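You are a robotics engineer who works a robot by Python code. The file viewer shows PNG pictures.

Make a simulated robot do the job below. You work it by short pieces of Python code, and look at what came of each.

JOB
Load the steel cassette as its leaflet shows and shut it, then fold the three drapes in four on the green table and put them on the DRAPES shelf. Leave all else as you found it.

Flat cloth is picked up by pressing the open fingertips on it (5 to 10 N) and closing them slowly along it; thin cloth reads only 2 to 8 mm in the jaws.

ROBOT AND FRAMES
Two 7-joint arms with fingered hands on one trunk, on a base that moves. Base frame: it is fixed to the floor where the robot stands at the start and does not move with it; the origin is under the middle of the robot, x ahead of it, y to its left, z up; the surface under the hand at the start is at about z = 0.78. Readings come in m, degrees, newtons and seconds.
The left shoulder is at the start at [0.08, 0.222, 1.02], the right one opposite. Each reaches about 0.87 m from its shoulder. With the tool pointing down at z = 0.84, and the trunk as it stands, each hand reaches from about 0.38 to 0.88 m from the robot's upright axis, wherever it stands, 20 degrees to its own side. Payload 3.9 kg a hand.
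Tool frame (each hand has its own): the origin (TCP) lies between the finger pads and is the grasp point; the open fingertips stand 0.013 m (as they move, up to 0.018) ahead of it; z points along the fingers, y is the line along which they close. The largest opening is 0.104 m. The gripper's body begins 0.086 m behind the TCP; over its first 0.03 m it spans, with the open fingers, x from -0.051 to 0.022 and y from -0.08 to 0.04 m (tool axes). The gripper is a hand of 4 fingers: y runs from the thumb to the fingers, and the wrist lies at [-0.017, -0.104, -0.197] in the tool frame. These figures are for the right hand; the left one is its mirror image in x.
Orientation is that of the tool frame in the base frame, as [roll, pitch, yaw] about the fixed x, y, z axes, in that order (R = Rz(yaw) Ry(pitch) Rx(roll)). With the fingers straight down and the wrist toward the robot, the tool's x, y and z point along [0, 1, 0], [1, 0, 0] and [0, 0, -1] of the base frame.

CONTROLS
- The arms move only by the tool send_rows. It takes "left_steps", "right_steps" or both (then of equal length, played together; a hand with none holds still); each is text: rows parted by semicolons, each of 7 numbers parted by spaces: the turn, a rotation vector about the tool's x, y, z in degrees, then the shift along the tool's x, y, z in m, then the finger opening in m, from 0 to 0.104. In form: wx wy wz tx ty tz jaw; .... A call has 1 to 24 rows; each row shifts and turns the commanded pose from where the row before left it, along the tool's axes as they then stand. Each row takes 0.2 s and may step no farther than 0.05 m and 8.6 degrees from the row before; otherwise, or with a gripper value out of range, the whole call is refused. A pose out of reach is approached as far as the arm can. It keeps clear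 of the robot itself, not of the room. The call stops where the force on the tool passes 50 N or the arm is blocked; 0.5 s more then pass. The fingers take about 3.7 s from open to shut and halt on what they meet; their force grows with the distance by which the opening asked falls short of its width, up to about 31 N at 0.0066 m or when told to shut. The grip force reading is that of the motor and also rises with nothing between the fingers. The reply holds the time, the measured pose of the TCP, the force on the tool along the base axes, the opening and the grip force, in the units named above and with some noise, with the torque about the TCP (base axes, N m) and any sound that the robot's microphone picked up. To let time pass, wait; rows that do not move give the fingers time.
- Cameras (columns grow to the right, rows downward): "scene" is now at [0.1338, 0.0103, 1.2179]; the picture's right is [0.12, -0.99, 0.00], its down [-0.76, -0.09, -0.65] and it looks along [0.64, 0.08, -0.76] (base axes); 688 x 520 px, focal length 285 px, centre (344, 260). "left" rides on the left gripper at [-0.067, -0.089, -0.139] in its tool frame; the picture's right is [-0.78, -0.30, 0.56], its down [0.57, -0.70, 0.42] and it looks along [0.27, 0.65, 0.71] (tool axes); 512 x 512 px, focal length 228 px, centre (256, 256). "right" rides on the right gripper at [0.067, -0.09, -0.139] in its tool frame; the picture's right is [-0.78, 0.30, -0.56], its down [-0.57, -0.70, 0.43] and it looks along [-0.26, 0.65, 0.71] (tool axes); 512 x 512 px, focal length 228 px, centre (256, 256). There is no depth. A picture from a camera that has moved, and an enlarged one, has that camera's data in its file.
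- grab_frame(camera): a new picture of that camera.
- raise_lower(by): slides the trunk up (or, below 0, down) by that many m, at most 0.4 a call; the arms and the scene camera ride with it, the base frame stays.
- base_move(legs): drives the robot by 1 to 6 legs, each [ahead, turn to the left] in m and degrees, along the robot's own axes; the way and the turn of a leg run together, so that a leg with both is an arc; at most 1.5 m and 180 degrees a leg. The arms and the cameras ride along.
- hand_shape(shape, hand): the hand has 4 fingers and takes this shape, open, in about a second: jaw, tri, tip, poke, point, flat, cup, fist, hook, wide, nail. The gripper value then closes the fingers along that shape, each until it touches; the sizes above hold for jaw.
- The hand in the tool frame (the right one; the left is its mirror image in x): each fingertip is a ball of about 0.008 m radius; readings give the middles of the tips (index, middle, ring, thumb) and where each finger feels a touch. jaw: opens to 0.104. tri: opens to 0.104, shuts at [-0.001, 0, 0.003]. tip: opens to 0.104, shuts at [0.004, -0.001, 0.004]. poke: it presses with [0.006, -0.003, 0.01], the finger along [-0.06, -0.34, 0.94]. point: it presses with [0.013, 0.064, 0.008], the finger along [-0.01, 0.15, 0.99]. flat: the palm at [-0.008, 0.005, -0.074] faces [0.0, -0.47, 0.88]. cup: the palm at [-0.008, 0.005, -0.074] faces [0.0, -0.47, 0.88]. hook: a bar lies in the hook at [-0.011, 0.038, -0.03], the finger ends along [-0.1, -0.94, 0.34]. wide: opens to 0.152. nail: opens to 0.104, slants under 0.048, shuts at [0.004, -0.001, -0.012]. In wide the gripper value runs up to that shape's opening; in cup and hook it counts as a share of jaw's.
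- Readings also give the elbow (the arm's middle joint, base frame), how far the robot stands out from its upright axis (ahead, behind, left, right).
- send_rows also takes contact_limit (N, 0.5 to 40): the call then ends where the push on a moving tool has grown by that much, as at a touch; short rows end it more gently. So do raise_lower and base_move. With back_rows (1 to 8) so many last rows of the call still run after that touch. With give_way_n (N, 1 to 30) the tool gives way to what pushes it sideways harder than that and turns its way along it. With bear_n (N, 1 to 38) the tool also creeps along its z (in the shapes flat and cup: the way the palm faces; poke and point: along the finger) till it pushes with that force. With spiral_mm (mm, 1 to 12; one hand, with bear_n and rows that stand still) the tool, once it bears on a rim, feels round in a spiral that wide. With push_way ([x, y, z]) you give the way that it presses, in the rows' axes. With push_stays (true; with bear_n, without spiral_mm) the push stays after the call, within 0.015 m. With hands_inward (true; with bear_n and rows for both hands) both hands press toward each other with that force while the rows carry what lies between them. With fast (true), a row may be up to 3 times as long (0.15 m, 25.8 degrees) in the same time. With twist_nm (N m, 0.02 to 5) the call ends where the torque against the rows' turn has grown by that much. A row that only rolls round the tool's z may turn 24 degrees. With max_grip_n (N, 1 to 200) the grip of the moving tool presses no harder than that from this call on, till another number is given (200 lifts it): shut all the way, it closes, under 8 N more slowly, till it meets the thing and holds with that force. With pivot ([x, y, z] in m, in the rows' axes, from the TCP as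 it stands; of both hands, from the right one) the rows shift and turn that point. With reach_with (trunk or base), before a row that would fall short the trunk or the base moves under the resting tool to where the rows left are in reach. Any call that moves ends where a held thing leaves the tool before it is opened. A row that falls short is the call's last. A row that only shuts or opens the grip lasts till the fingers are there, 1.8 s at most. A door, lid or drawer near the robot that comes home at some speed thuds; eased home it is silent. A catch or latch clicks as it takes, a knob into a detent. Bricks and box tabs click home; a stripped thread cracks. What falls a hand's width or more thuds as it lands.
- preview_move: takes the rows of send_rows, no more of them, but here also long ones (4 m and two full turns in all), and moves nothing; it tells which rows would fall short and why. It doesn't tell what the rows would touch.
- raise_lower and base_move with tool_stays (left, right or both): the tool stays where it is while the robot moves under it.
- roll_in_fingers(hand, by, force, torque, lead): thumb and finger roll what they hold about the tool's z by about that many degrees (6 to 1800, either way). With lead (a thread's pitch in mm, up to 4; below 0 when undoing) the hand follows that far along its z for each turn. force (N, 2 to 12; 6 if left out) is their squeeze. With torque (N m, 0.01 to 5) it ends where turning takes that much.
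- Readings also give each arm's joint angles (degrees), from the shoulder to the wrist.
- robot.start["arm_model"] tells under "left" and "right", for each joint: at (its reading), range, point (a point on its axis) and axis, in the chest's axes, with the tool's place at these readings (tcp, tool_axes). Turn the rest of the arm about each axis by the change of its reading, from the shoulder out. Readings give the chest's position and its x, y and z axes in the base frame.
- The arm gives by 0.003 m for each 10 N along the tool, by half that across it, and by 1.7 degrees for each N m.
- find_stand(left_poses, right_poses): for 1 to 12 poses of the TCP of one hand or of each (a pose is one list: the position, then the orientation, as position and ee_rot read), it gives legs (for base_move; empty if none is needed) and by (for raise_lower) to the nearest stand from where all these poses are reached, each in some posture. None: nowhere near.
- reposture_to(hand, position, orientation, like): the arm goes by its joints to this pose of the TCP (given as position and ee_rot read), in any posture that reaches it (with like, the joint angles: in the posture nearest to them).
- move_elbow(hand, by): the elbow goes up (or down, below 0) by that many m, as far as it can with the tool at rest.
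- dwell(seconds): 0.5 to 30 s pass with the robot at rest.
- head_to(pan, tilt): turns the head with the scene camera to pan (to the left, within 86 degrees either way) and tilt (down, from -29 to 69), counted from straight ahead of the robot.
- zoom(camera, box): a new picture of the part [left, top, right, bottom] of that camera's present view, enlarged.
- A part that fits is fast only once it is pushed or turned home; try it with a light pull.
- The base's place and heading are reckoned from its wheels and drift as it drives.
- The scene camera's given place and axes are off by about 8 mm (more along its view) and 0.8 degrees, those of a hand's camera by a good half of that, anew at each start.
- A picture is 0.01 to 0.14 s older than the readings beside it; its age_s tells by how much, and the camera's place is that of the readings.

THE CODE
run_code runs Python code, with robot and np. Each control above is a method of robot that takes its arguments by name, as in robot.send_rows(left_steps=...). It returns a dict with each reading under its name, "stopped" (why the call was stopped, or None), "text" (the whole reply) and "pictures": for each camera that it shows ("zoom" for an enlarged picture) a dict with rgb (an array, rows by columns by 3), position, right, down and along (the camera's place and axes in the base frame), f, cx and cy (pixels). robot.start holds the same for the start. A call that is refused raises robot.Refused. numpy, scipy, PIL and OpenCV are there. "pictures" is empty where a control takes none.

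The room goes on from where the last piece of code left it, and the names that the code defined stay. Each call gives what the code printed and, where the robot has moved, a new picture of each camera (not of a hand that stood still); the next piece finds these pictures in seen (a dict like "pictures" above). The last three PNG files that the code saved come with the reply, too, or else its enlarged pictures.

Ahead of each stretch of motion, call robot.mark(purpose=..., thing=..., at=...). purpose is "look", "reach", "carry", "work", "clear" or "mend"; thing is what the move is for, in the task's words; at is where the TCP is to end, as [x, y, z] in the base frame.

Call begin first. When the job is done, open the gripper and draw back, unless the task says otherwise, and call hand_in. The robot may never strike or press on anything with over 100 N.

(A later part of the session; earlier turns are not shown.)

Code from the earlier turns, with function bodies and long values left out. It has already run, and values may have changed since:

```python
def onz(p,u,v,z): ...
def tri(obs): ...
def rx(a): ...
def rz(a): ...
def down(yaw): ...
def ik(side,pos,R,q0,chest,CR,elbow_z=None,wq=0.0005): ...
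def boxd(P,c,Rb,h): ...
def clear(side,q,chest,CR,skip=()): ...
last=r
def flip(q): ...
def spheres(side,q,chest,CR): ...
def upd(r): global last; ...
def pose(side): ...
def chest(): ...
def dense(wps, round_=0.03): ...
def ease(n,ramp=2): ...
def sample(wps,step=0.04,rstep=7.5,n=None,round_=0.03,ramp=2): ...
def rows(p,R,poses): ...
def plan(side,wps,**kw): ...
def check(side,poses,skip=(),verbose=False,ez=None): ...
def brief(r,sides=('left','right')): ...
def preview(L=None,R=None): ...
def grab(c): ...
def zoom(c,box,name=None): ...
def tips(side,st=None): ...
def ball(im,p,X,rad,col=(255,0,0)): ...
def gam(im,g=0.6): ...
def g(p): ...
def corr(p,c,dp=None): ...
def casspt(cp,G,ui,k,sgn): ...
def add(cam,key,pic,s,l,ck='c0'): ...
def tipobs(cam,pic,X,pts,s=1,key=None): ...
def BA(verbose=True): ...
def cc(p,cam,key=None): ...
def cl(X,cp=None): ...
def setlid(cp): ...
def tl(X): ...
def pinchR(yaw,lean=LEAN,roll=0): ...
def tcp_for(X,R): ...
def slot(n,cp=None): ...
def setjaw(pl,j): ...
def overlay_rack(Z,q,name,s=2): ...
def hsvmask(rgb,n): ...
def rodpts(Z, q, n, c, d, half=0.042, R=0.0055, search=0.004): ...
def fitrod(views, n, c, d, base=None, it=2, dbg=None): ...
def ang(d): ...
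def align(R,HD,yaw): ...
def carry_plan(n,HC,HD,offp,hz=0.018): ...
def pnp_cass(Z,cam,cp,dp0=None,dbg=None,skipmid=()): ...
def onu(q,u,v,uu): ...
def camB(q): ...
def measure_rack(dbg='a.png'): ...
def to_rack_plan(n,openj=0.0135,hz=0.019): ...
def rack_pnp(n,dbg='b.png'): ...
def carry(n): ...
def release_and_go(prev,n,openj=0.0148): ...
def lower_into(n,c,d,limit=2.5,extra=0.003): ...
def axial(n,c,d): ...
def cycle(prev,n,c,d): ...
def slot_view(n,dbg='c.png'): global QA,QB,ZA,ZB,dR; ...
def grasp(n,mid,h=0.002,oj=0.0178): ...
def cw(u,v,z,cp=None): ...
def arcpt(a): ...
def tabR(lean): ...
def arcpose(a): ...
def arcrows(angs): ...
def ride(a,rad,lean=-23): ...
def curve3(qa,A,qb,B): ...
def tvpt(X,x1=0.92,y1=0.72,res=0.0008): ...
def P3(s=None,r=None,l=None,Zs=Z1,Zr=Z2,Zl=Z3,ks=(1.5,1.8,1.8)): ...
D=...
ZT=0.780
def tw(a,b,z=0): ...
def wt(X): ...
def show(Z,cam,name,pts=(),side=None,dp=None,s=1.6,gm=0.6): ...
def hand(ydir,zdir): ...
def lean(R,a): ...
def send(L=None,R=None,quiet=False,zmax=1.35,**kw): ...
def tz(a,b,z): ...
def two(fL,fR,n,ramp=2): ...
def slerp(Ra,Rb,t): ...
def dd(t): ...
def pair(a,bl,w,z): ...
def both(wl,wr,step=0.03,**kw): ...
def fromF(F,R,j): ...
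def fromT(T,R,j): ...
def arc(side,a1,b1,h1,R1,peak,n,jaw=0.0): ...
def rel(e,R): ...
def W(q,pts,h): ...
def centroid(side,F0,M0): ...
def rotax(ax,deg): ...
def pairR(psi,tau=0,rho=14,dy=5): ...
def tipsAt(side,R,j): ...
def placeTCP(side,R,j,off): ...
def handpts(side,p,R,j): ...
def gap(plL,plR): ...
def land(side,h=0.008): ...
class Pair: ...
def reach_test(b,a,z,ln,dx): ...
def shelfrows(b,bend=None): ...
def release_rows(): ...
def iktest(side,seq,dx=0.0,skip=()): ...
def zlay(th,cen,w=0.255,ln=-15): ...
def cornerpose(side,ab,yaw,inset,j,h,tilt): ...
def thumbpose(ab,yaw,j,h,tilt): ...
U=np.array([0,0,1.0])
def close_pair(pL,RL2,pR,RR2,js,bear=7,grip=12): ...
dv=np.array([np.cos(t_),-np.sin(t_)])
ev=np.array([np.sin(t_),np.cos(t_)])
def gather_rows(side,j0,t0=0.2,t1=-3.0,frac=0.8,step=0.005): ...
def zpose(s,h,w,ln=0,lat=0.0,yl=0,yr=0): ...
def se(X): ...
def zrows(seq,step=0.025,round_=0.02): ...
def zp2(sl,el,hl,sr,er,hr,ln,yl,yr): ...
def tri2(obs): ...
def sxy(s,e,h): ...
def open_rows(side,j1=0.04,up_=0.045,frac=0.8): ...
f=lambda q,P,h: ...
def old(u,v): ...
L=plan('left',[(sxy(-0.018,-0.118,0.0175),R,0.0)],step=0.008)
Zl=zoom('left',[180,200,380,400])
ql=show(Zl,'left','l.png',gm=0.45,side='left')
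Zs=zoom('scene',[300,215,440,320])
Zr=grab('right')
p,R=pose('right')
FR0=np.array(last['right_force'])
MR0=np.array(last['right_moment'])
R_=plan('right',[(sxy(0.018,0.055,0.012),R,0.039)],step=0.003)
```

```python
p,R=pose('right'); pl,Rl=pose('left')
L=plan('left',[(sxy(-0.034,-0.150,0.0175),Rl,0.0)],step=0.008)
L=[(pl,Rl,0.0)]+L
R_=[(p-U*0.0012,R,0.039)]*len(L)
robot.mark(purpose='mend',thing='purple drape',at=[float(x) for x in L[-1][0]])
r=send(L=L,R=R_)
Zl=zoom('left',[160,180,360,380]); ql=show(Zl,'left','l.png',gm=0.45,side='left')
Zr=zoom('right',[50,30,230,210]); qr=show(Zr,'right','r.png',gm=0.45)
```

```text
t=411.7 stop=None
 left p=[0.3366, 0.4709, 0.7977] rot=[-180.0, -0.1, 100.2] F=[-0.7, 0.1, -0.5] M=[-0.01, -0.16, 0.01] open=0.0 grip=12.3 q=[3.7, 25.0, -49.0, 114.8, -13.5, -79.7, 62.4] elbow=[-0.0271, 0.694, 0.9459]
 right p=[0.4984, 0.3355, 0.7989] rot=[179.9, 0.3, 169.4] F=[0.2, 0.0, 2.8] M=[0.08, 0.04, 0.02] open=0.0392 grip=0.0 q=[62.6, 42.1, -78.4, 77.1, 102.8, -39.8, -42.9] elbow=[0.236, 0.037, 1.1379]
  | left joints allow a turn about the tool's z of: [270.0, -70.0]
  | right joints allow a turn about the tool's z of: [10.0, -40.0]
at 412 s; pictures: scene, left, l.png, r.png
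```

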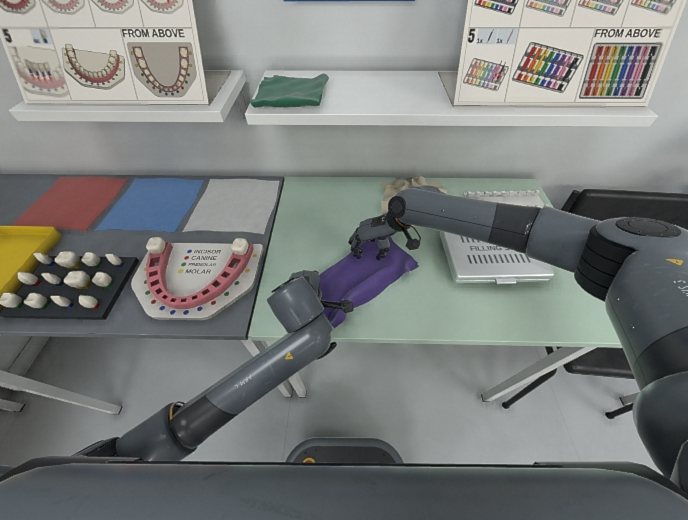

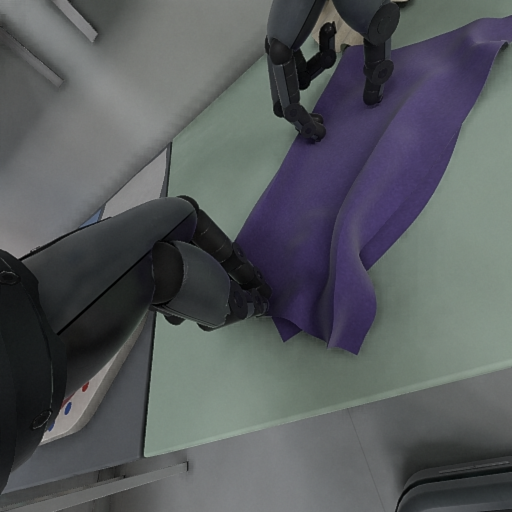

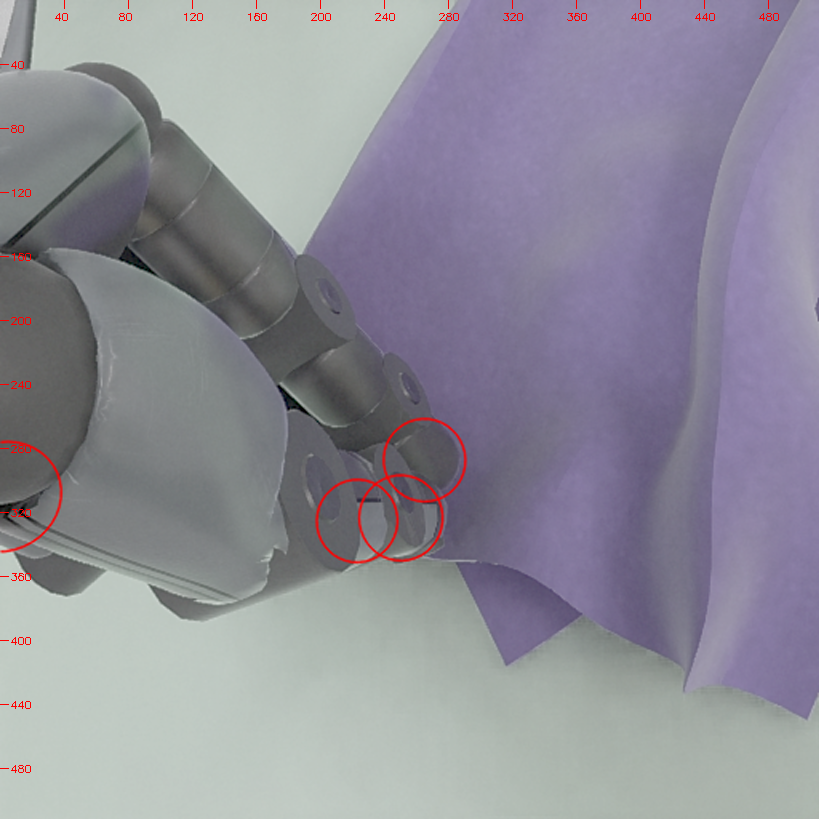

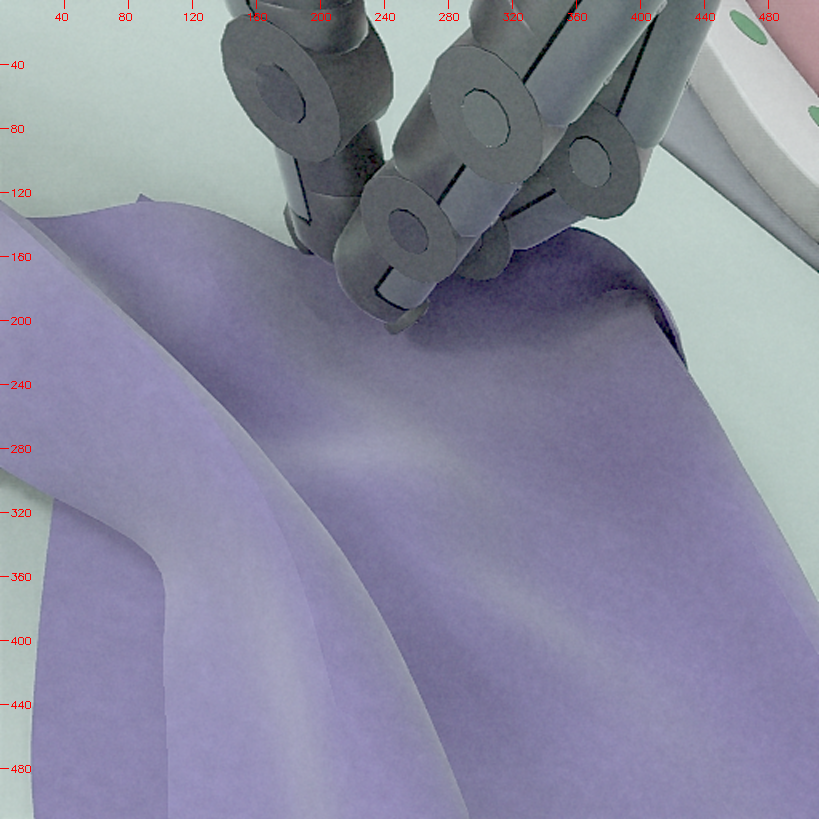

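```python
Zr=zoom('right',[10,10,270,270]); qr=show(Zr,'right','r.png',gm=0.45)
Zl=zoom('left',[200,170,420,390]); ql=show(Zl,'left','l.png',gm=0.45,side='left')
Zs=zoom('scene',[290,215,440,335]); qs=show(Zs,'scene','s.png',dp=D['s8'],gm=0.45)
```

```text
at 416 s; pictures: r.png, l.png, s.png
```

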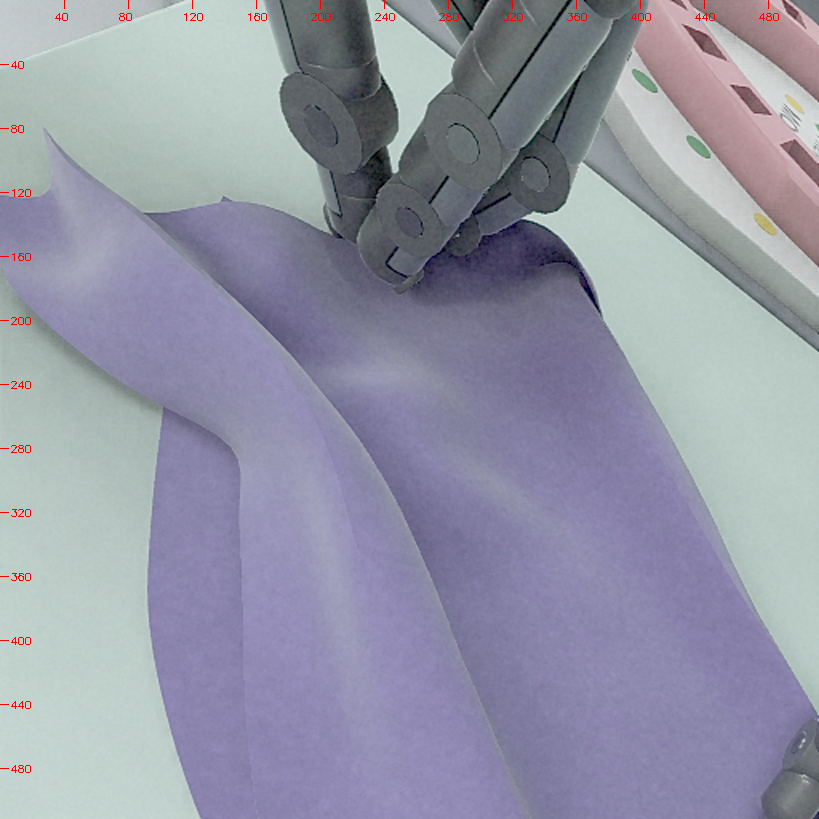

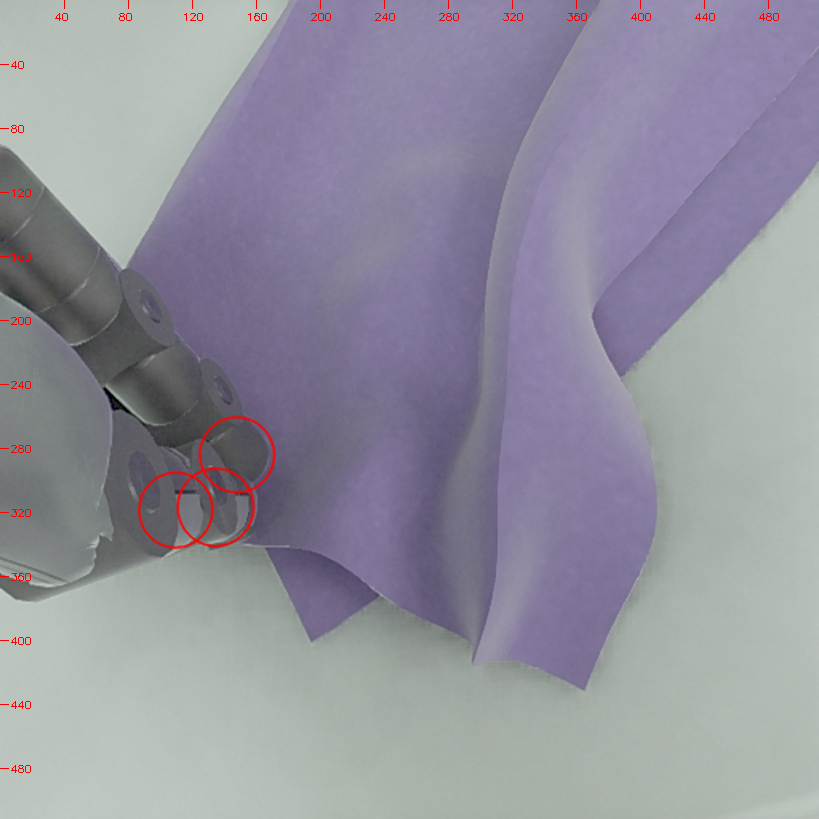

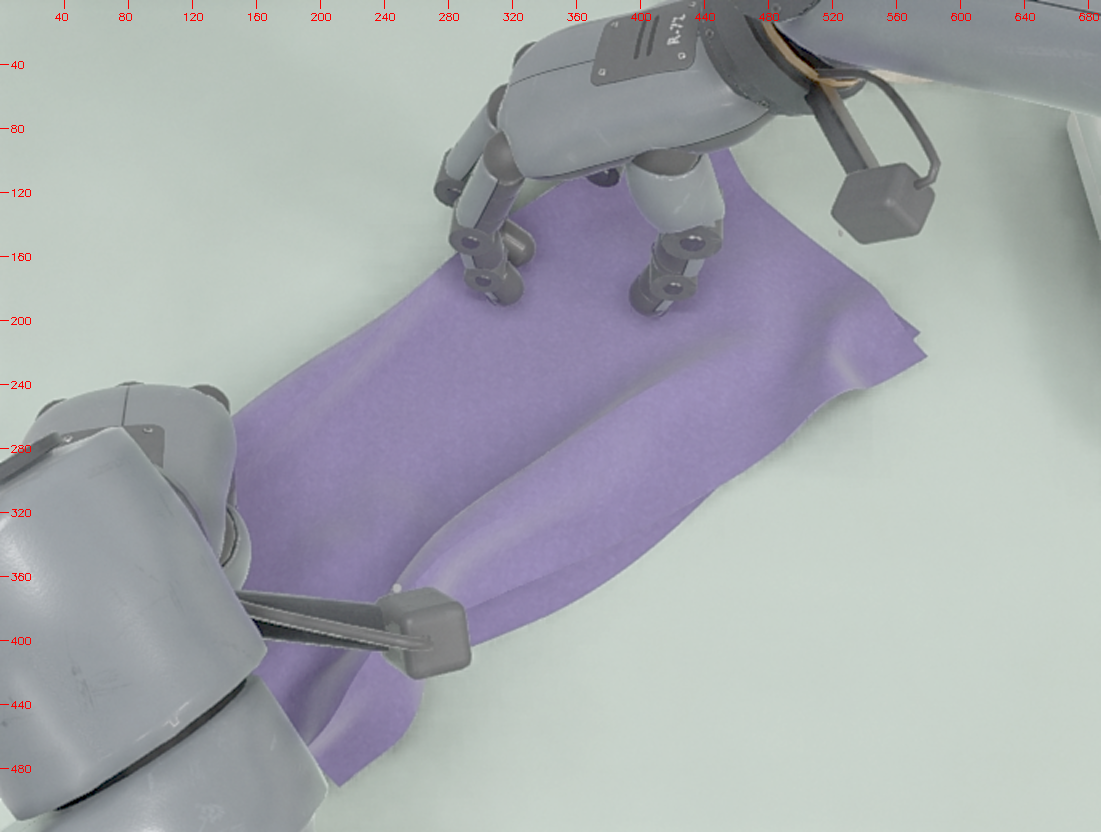

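```python
X,e=tri([(ql,365,431),(qs,211,492)]); print('upper corner',se(X),e, se(onz(ql,365,431,ZT+0.002)))
print('lower corner',se(onz(ql,195,401,ZT+0.002)),se(onz(qr,140,123,ZT+0.002)))
X,e=tri([(ql,296,415),(qr,28,80),(qs,192,470)]); print('ridge end',se(X),e)
X,e=tri([(ql,370,197),(qr,149,285)]); print('hem kink',se(X),e)
rl=[(296,415),(308,370),(312,300),(315,230),(325,160),(345,100),(370,50),(400,0)]
rr=[(28,80),(50,105),(90,132),(130,165),(170,205),(200,245),(220,300),(235,370),(260,450),(290,510)]
print([se(x).tolist() for x in curve3(ql,rl,qr,rr)])
print('side edge',f(ql,[(150,340),(195,342),(237,371),(285,397)],0.006))
print('crease',f(qr,[(330,138),(360,160),(375,195),(410,260),(450,340),(510,440)],0.008))
print('crease sc',f(qs,[(147,258),(200,220),(280,162)],0.006))
print('lower edge sc',f(qs,[(295,402),(360,375),(420,330),(450,303)],0.001))
```

```text
upper corner [-0.115 -0.136  0.013] [0.002, 0.002] [-0.11  -0.138  0.002]
lower corner [-0.067 -0.163  0.002] [-0.068 -0.164  0.002]
ridge end [-0.101 -0.141  0.019] [0.0032, 0.0007, 0.0029]
hem kink [-0.076 -0.079 -0.001] [0.0003, 0.0003]
[[-0.097, -0.145, 0.011], [-0.095, -0.134, 0.017], [-0.089, -0.118, 0.024], [-0.081, -0.102, 0.029], [-0.074, -0.085, 0.034], [-0.058, -0.058, 0.016], [-0.061, -0.044, 0.025], [-0.062, -0.029, 0.029]]
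side edge [[-0.042, -0.157], [-0.057, -0.148], [-0.074, -0.147], [-0.09, -0.144]]
crease [[0.02, -0.197], [0.035, -0.188], [0.036, -0.161], [0.043, -0.116], [0.049, -0.063], [0.063, -0.003]]
crease sc [[0.039, -0.089], [0.047, -0.046], [0.059, 0.022]]
lower edge sc [[-0.09, -0.064], [-0.096, -0.023], [-0.09, 0.025], [-0.085, 0.052]]
at 416 s; pictures: none, as the robot has not moved
```

```python
p,R=pose('left'); Rn=down(114); j0=0.046
def se_vec(v): 
    w=wt(tw(0.2,0.2,0)+v)[:2]-np.array([0.2,0.2]); return np.array([w@dv,w@ev]).round(3)
print(se_vec(Rn[:,1]))
th=sxy(-0.062,-0.157,0.0); pt=th+Rn[:,1]*(j0/2+0.009); pt[2]=ZT+0.040
L=plan('left',[(p+U*0.016,R,0.004),(pt,Rn,j0)],step=0.01,rstep=4,round_=0.008)
check('left',L); print(gap(L,[(*pose('right'),0.04)]*len(L)).min())
robot.mark(purpose='mend',thing='purple drape',at=[float(x) for x in pt])
r=send(L=L)
Zl=zoom('left',[200,190,400,390]); ql=show(Zl,'left','l.png',gm=0.45,side='left',pts=land('left',0.002))
Zr=zoom('right',[10,10,270,270]); qr=show(Zr,'right','r.png',gm=0.45,pts=land('left',0.002))
```

```text
[0.978 0.208]
end q [  5.  19. -48. 114. -19. -91.  70.] {'table': (0.035, 'hand', 0), 'shelf': (0.307, 'hand', 5), 'shelf2': (0.341, 'hand', 4), 'wall': (0.476, 'hand', 0), 'cass': (0.313, 'cam', 6), 'model': (0.111, 'hand', 5), 'leaflet': (0.456, 'cam', 6), 'leaflet2': (0.411, 'hand', 4)}
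0.114
t=417.7 stop=None
 left p=[0.3382, 0.473, 0.8203] rot=[179.9, 0.2, 113.8] F=[-0.8, 0.1, -0.6] M=[-0.01, -0.18, -0.01] open=0.0347 grip=0.1 q=[4.3, 18.6, -47.8, 114.1, -19.5, -90.2, 69.9] elbow=[-0.022, 0.664, 0.9371]
  | left joints allow a turn about the tool's z of: [280.0, -50.0]
at 418 s; pictures: scene, left, l.png, r.png
```

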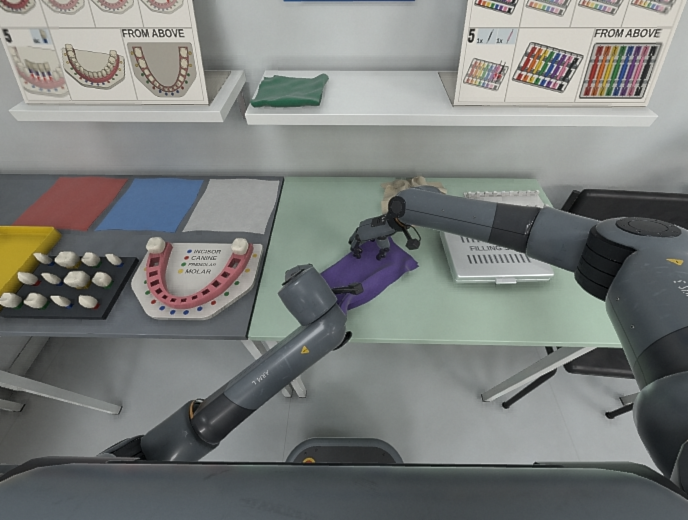

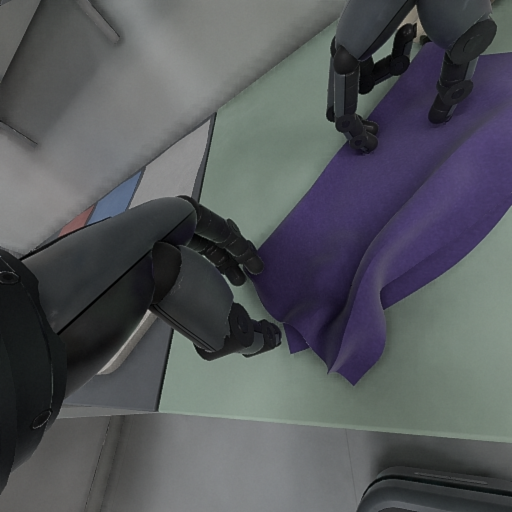

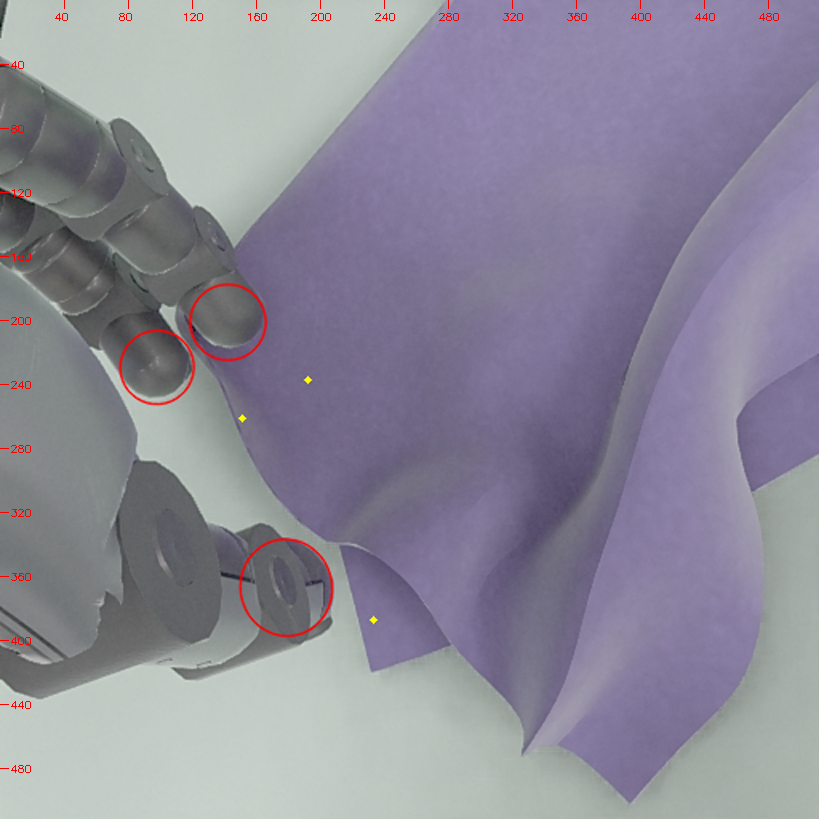

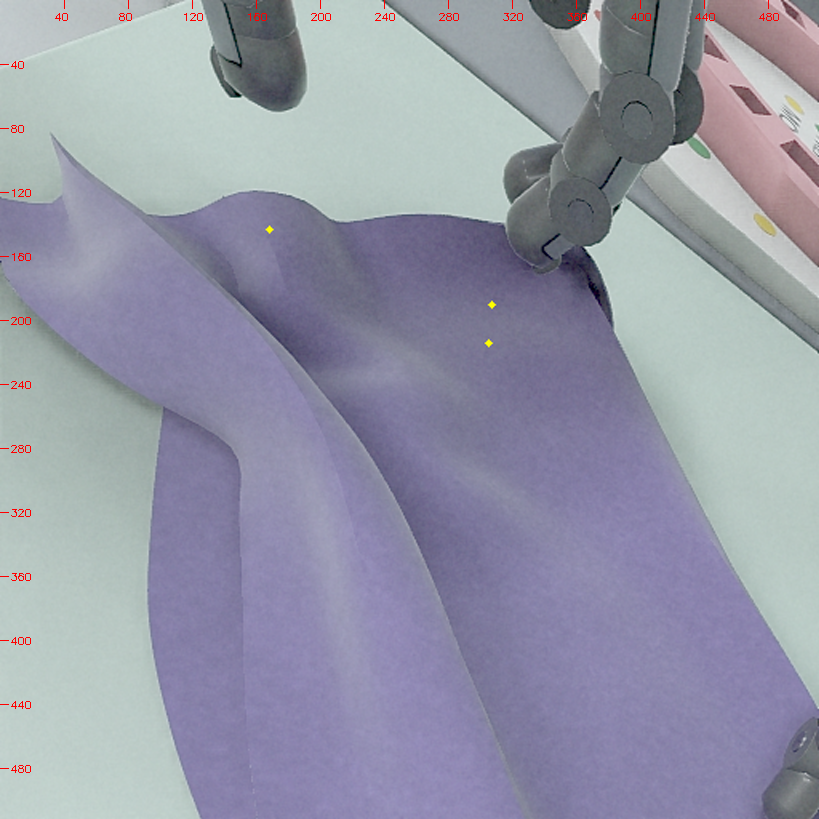

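```python
p,R=pose('left'); FL0=np.array(last['left_force']); ML0=np.array(last['left_moment'])
p1=p+ (sxy(0,-0.002,0)-sxy(0,0,0)); p1[2]=ZT+0.021
L=plan('left',[(p1,R,j0)],step=0.009)
r=send(L=L,quiet=True)
L=[(p1,R,j0)]*3
r=send(L=L,bear_n=3.5)
print(centroid('left',FL0,ML0))
Zl=zoom('left',[200,190,400,390]); ql=show(Zl,'left','l.png',gm=0.45,side='left')
Zr=zoom('right',[10,10,270,270]); qr=show(Zr,'right','r.png',gm=0.45)
```

```text
t=420.0 stop=None
 left p=[0.3366, 0.4749, 0.796] rot=[179.9, 0.2, 113.8] F=[-0.9, 0.1, -0.2] M=[-0.01, -0.17, -0.01] open=0.0445 grip=0.1 q=[3.5, 19.8, -48.9, 111.4, -19.8, -86.7, 72.3] elbow=[-0.027, 0.6691, 0.937]
  | left_mean force: [-0.7, 0.11, -0.44]
  | right_mean force: [-0.02, 0.2, 2.66]
  | left joints allow a turn about the tool's z of: [280.0, -50.0]
(array([ 0.0101, -0.0229]), array([-0.1,  0. ,  0.4]))
at 420 s; pictures: scene, left, l.png, r.png
```

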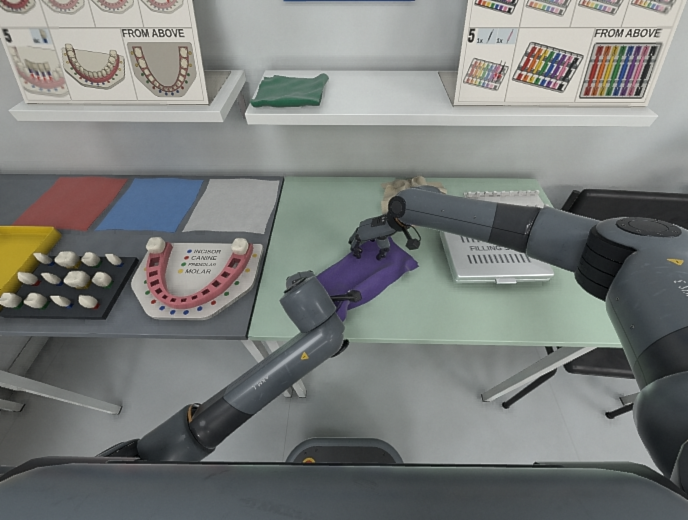

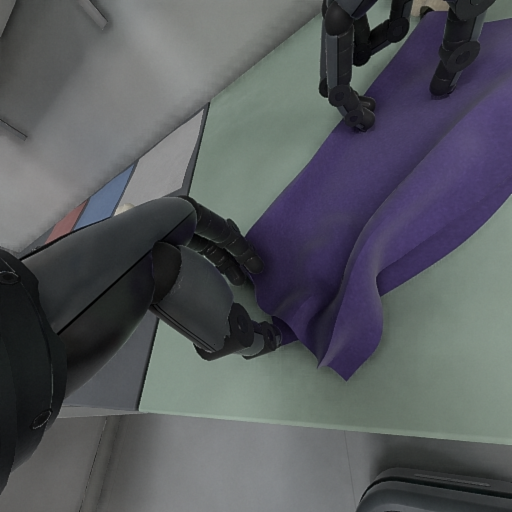

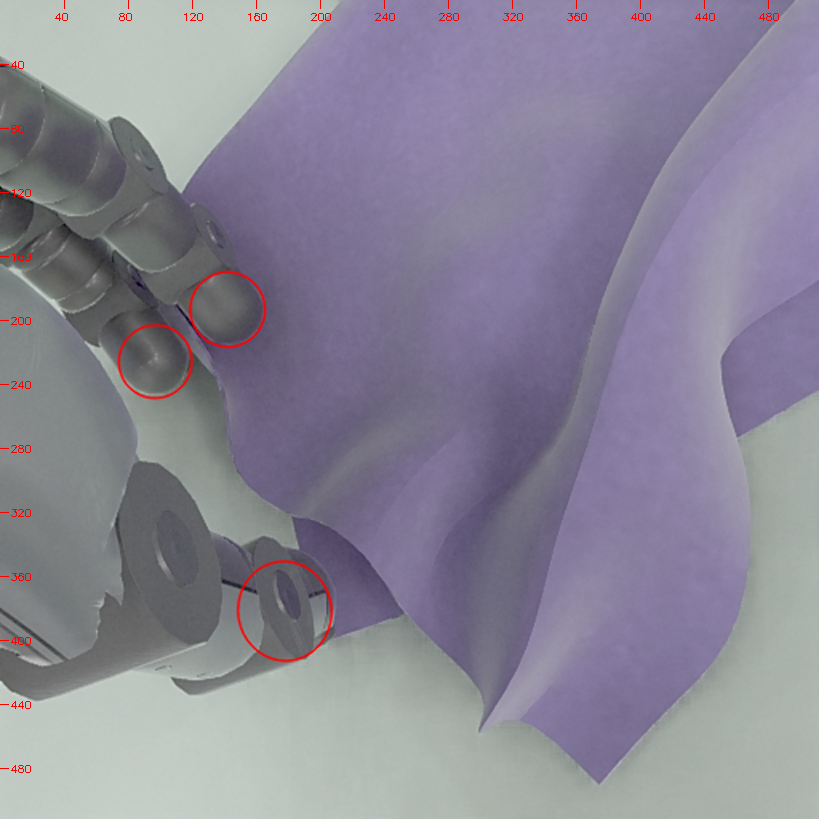

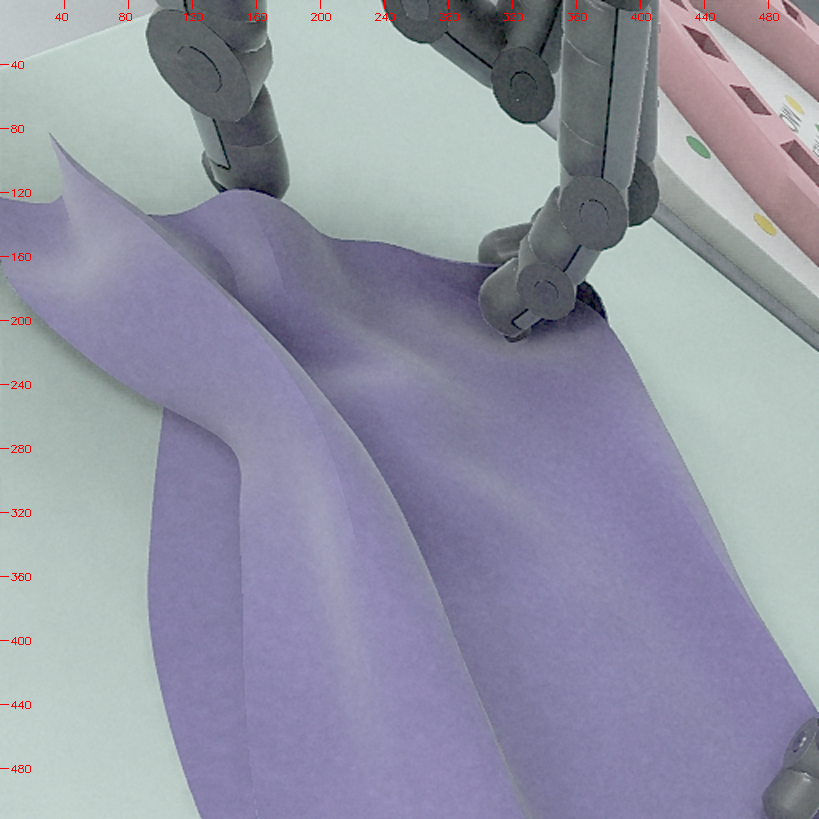

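```python
p,R=pose('left'); yv=R[:,1]*np.array([1,1,0])
L=[(p,R,j0)]*3+[(p+yv*(j-j0)/2,R,float(j)) for j in np.arange(0.051,0.0765,0.005)]
robot.mark(purpose='mend',thing='purple drape',at=[float(x) for x in L[-1][0]])
r=send(L=L,bear_n=3.5)
print(centroid('left',FL0,ML0),[se(t).tolist() for t in tips('left')])
Zl=zoom('left',[200,190,420,410]); ql=show(Zl,'left','l.png',gm=0.45,side='left')
Zr=zoom('right',[10,10,270,270]); qr=show(Zr,'right','r.png',gm=0.45)
```

```text
t=422.3 stop=None
 left p=[0.3507, 0.4801, 0.7909] rot=[179.7, 0.1, 113.8] F=[-2.2, -0.6, 4.8] M=[0.12, -0.36, -0.01] open=0.0769 grip=0.2 q=[4.9, 19.5, -47.6, 108.7, -18.7, -85.1, 71.9] elbow=[-0.0192, 0.668, 0.9379]
  | left_touch: [-, [0.0143, 0.0482, 0.0126], -, -]
  | left joints allow a turn about the tool's z of: [270.0, -50.0]
(array([0.0086, 0.0402]), array([-1.4, -0.7,  5.4])) [[0.026, -0.129, 0.007], [0.031, -0.15, 0.007], [-0.017, -0.18, 0.065], [-0.062, -0.159, 0.008]]
at 423 s; pictures: scene, left, l.png, r.png
```

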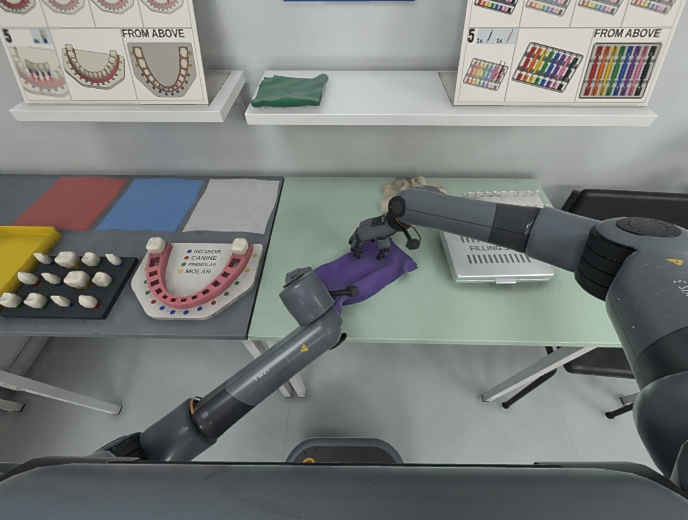

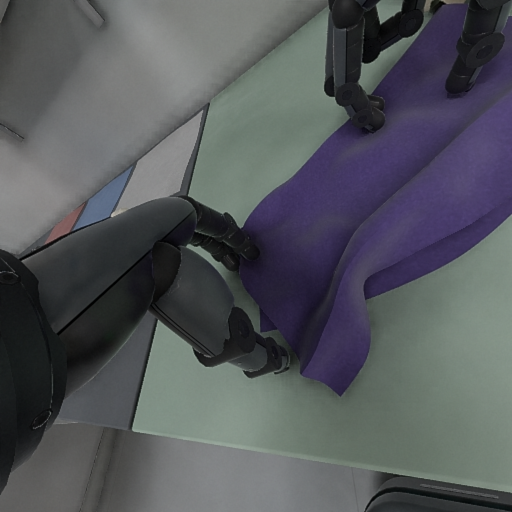

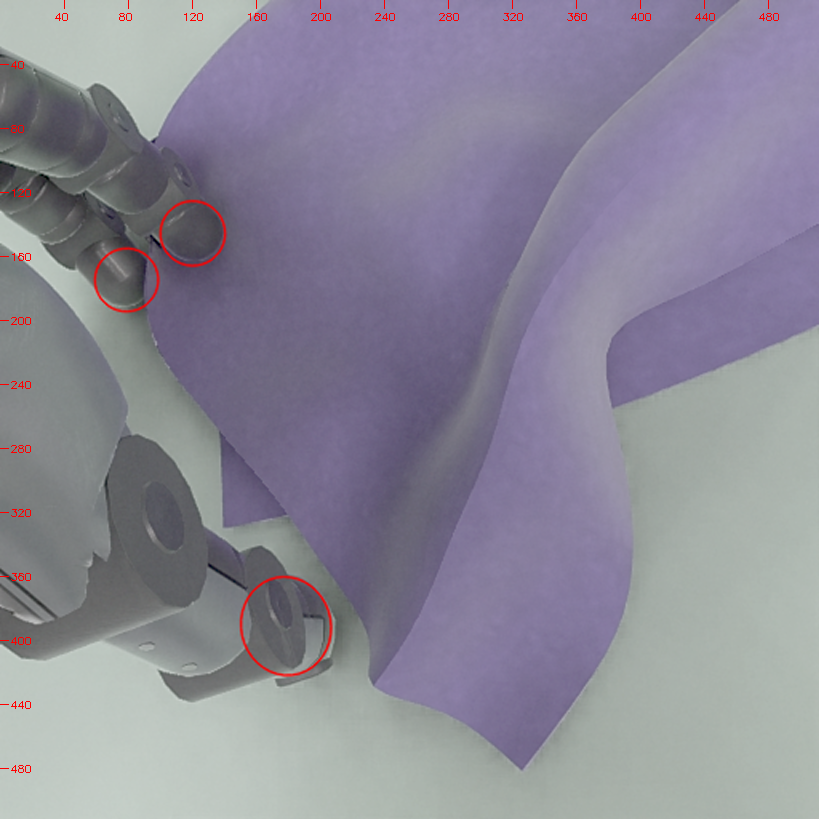

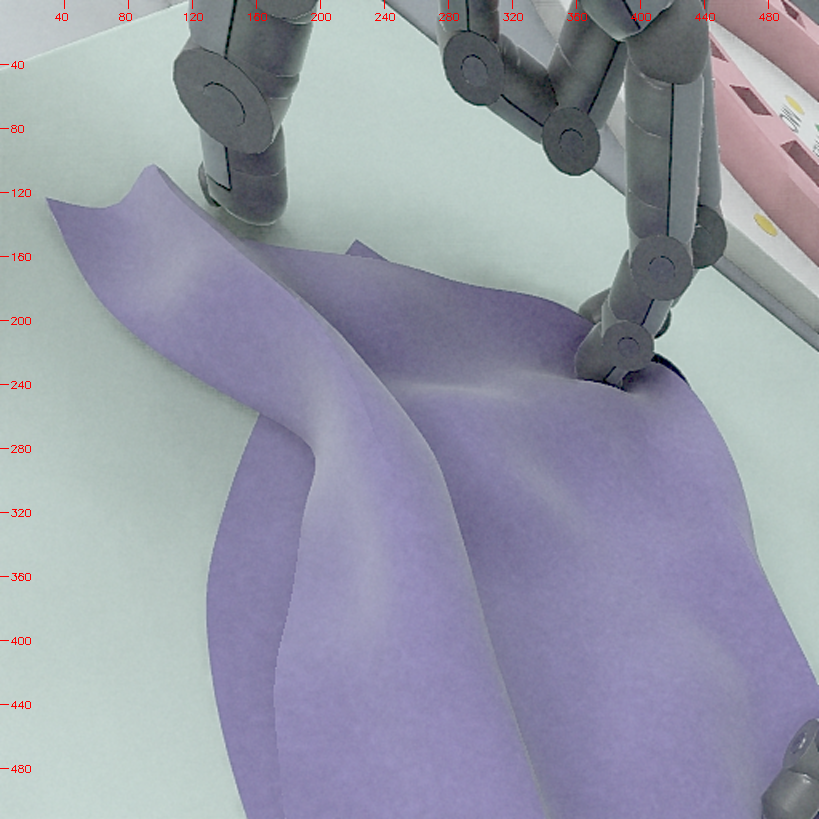

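```python
print('Lw',se(onz(ql,140,329,ZT+0.002)),se(onz(qr,222,149,ZT+0.002)),'tri',f(ql,[(138,270),(180,321)],0.002))
X,e=tri([(ql,326,481),(qr,29,123)]); print('U',se(X),e)
X,e=tri([(ql,233,428),(qr,96,103)]); print('ridge end',se(X),e)
el=[(92,190),(100,220),(138,270),(180,321),(210,360),(228,385)]
er=[(372,200),(345,186),(300,178),(243,163),(190,154),(150,148),(120,125),(96,103)]
print([se(x).tolist() for x in curve3(ql,el,qr,er)])
print('lower edge',f(ql,[(383,254),(440,232),(510,203)],0.001),f(qr,[(163,258),(140,315),(129,375),(135,440),(153,510)],0.001))
print('crease',f(qr,[(412,222),(432,240),(462,290),(475,350),(510,425)],0.008))
print(last['left_fingertips'])
Zl=zoom('left',[225,285,305,365]); ql3=show(Zl,'left','l.png',gm=0.45)
Zs=zoom('scene',[290,215,440,335]); qs=show(Zs,'scene','s.png',dp=D['s8'],gm=0.45)
```

```text
Lw [-0.036 -0.162  0.002] [-0.038 -0.165  0.002] tri [[-0.019, -0.152], [-0.044, -0.149]]
U [-0.102 -0.14   0.005] [0.0014, 0.0014]
ridge end [-0.082 -0.149  0.014] [0.0014, 0.0014]
[[0.01, -0.146, 0.017], [0.002, -0.151, 0.012], [-0.024, -0.149, 0.01], [-0.047, -0.148, 0.008], [-0.061, -0.147, 0.006], [-0.069, -0.147, 0.005]]
lower edge [[-0.069, -0.092], [-0.075, -0.078], [-0.08, -0.062]] [[-0.07, -0.091], [-0.081, -0.063], [-0.087, -0.038], [-0.088, -0.014], [-0.086, 0.01]]
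crease [[0.056, -0.148], [0.066, -0.138], [0.073, -0.102], [0.064, -0.059], [0.067, -0.012]]
[[-0.0105, 0.0464, 0.0045], [0.0108, 0.0467, 0.0042], [0.03, -0.0068, -0.0541], [0.0004, -0.0466, 0.0028]]
at 423 s; pictures: l.png, s.png
```

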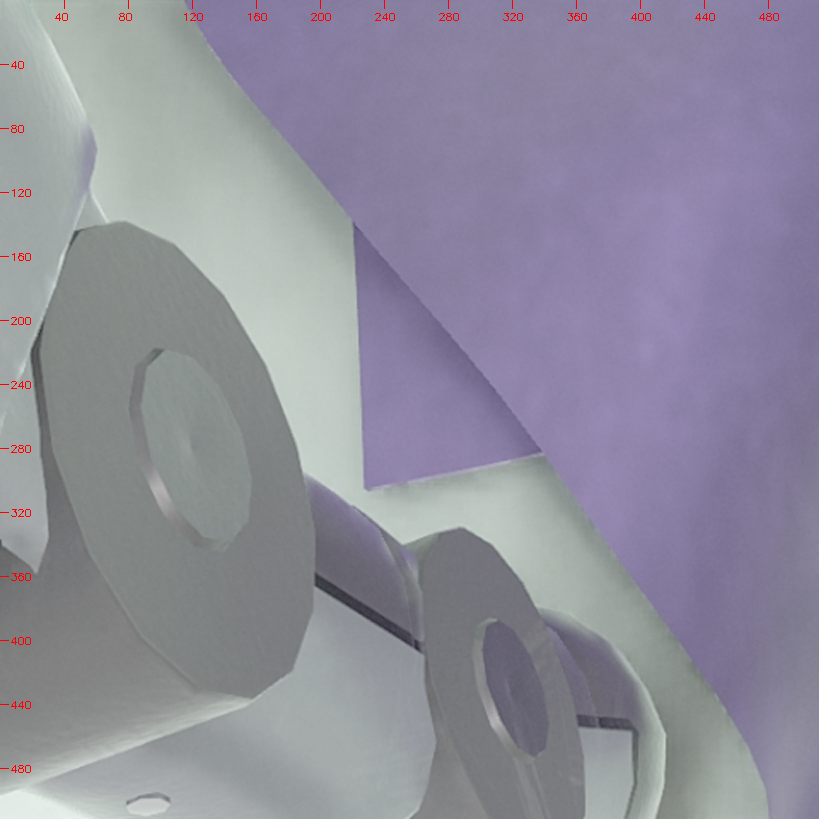

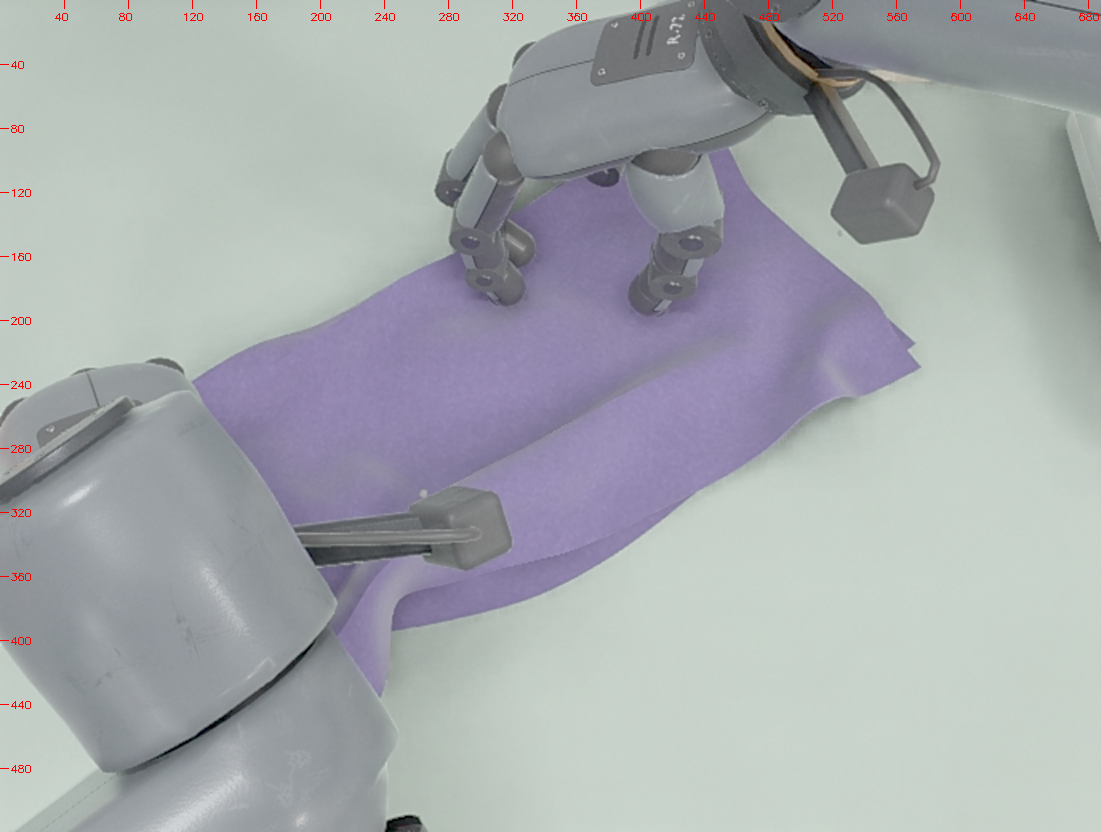

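```python
def thumbat(s,e,hb,yaw,j,t):
    R=down(yaw)@rx(t); tt=np.array([0.0004,-j/2-0.0085,0.0028]); return (sxy(s,e,hb)-R@tt,R,j)
p,R=pose('left')
w1=(p+U*0.007,R,0.076)
w2=thumbat(-0.034,-0.1595,0.020,109.5,0.048,-4.6)
L=[w1]+[(w1[0]+(w2[0]-w1[0])*a,slerp(w1[1],w2[1],a),0.076-0.028*a) for a in np.linspace(0,1,7)[1:]]
robot.mark(purpose='mend',thing='purple drape',at=[float(x) for x in w2[0]])
r=send(L=L)
FL0=np.array(last['left_force']); ML0=np.array(last['left_moment'])
print([se(t).tolist() for t in tips('left')])
Zl=zoom('left',[225,275,335,385]); ql=show(Zl,'left','l.png',gm=0.45,side='left',pts=land('left',0.002))
Zr=zoom('right',[10,10,270,270]); qr=show(Zr,'right','r.png',gm=0.45,pts=land('left',0.002))
```

```text
t=425.0 stop=None
 left p=[0.3615, 0.4899, 0.804] rot=[175.7, -0.3, 109.7] F=[-0.7, 0.2, -0.6] M=[-0.01, -0.15, -0.02] open=0.0481 grip=0.0 q=[5.0, 22.6, -47.6, 110.8, -19.8, -81.7, 69.5] elbow=[-0.019, 0.683, 0.9432]
  | left joints allow a turn about the tool's z of: [280.0, -60.0]
[[0.026, -0.132, 0.022], [0.032, -0.152, 0.022], [-0.004, -0.182, 0.078], [-0.033, -0.159, 0.019]]
at 425 s; pictures: scene, left, l.png, r.png
```

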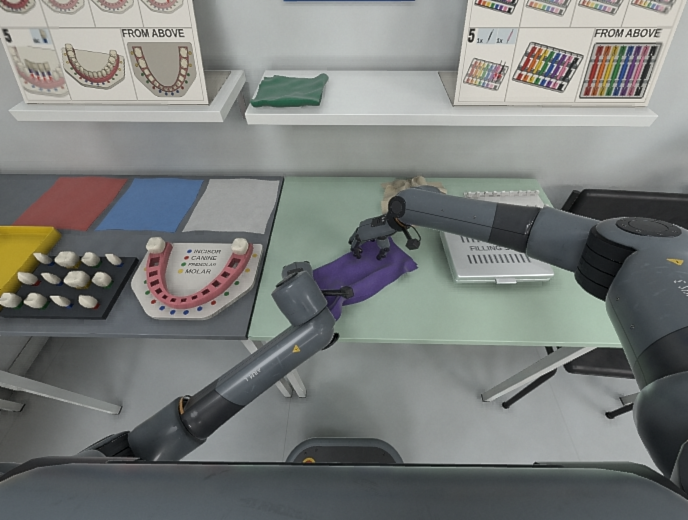

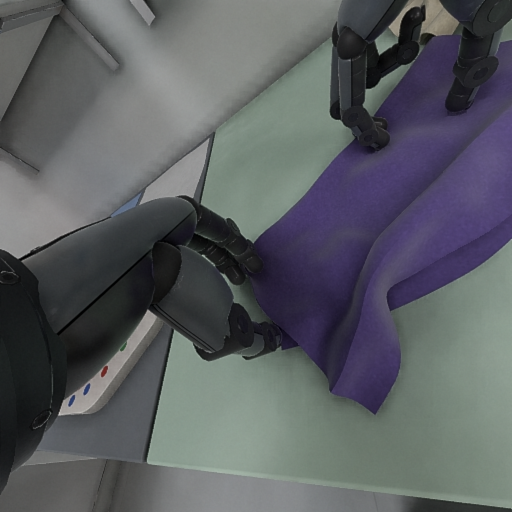

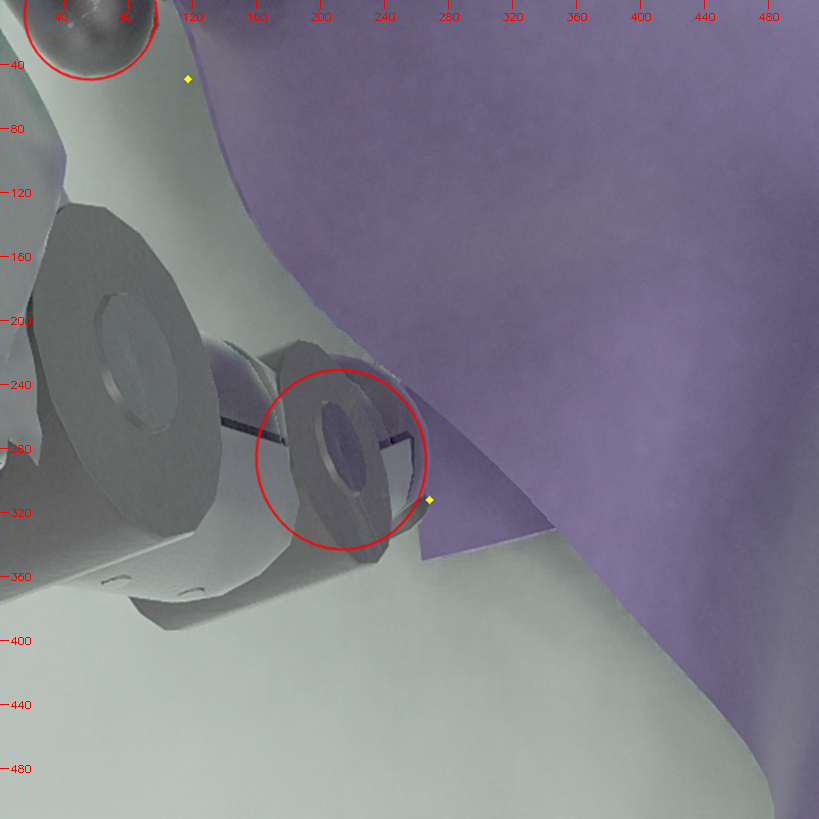

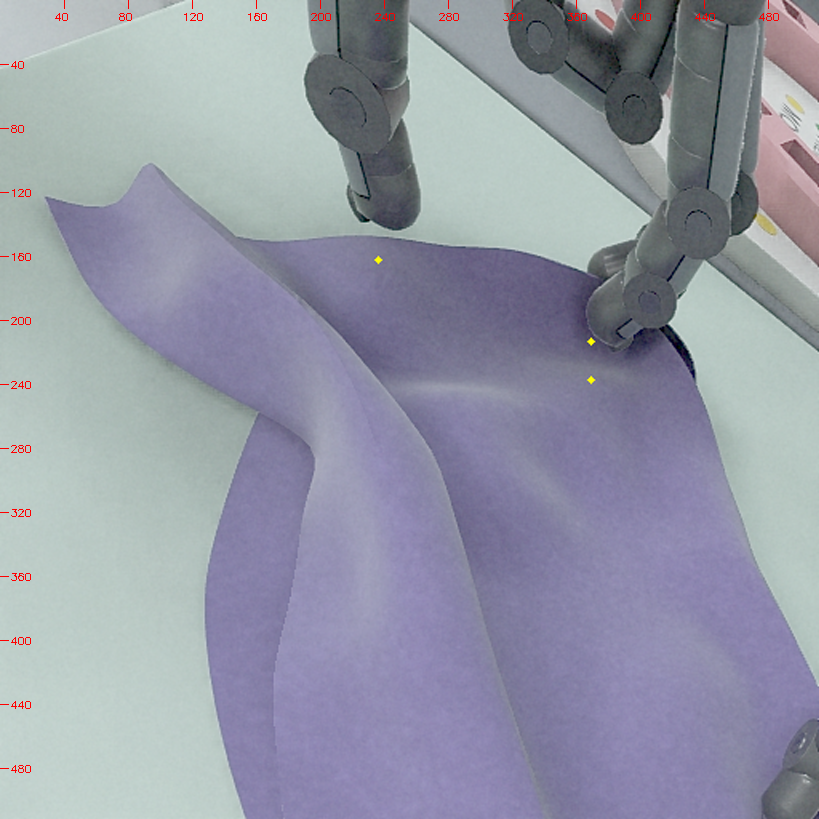

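```python
w=thumbat(-0.0365,-0.1565,0.0125,109.5,0.048,-4.6)
r=send(L=[w],quiet=True)
r=send(L=[w]*4,bear_n=3)
print(centroid('left',FL0,ML0),[se(t).tolist() for t in tips('left')])
Zl=zoom('left',[200,190,420,410]); ql=show(Zl,'left','l.png',gm=0.45,side='left')
```

```text
t=426.9 stop=None
 left p=[0.3614, 0.485, 0.7939] rot=[175.2, -0.1, 109.7] F=[-0.9, 0.3, 3.3] M=[-0.06, -0.03, -0.02] open=0.0468 grip=0.0 q=[4.8, 22.0, -48.5, 108.9, -21.2, -80.1, 70.9] elbow=[-0.021, 0.6801, 0.9421]
  | left_mean force: [-0.7, 0.29, 0.56]
  | left_touch: [-, -, -, [-0.0042, -0.0373, 0.0126]]
  | right_mean force: [-0.29, 0.14, 2.42]
  | left joints allow a turn about the tool's z of: [280.0, -60.0]
(array([-0.0017, -0.0332]), array([-0.2,  0.1,  3.9])) [[0.022, -0.129, 0.013], [0.028, -0.148, 0.013], [-0.008, -0.179, 0.067], [-0.035, -0.155, 0.008]]
at 427 s; pictures: scene, left, l.png
```

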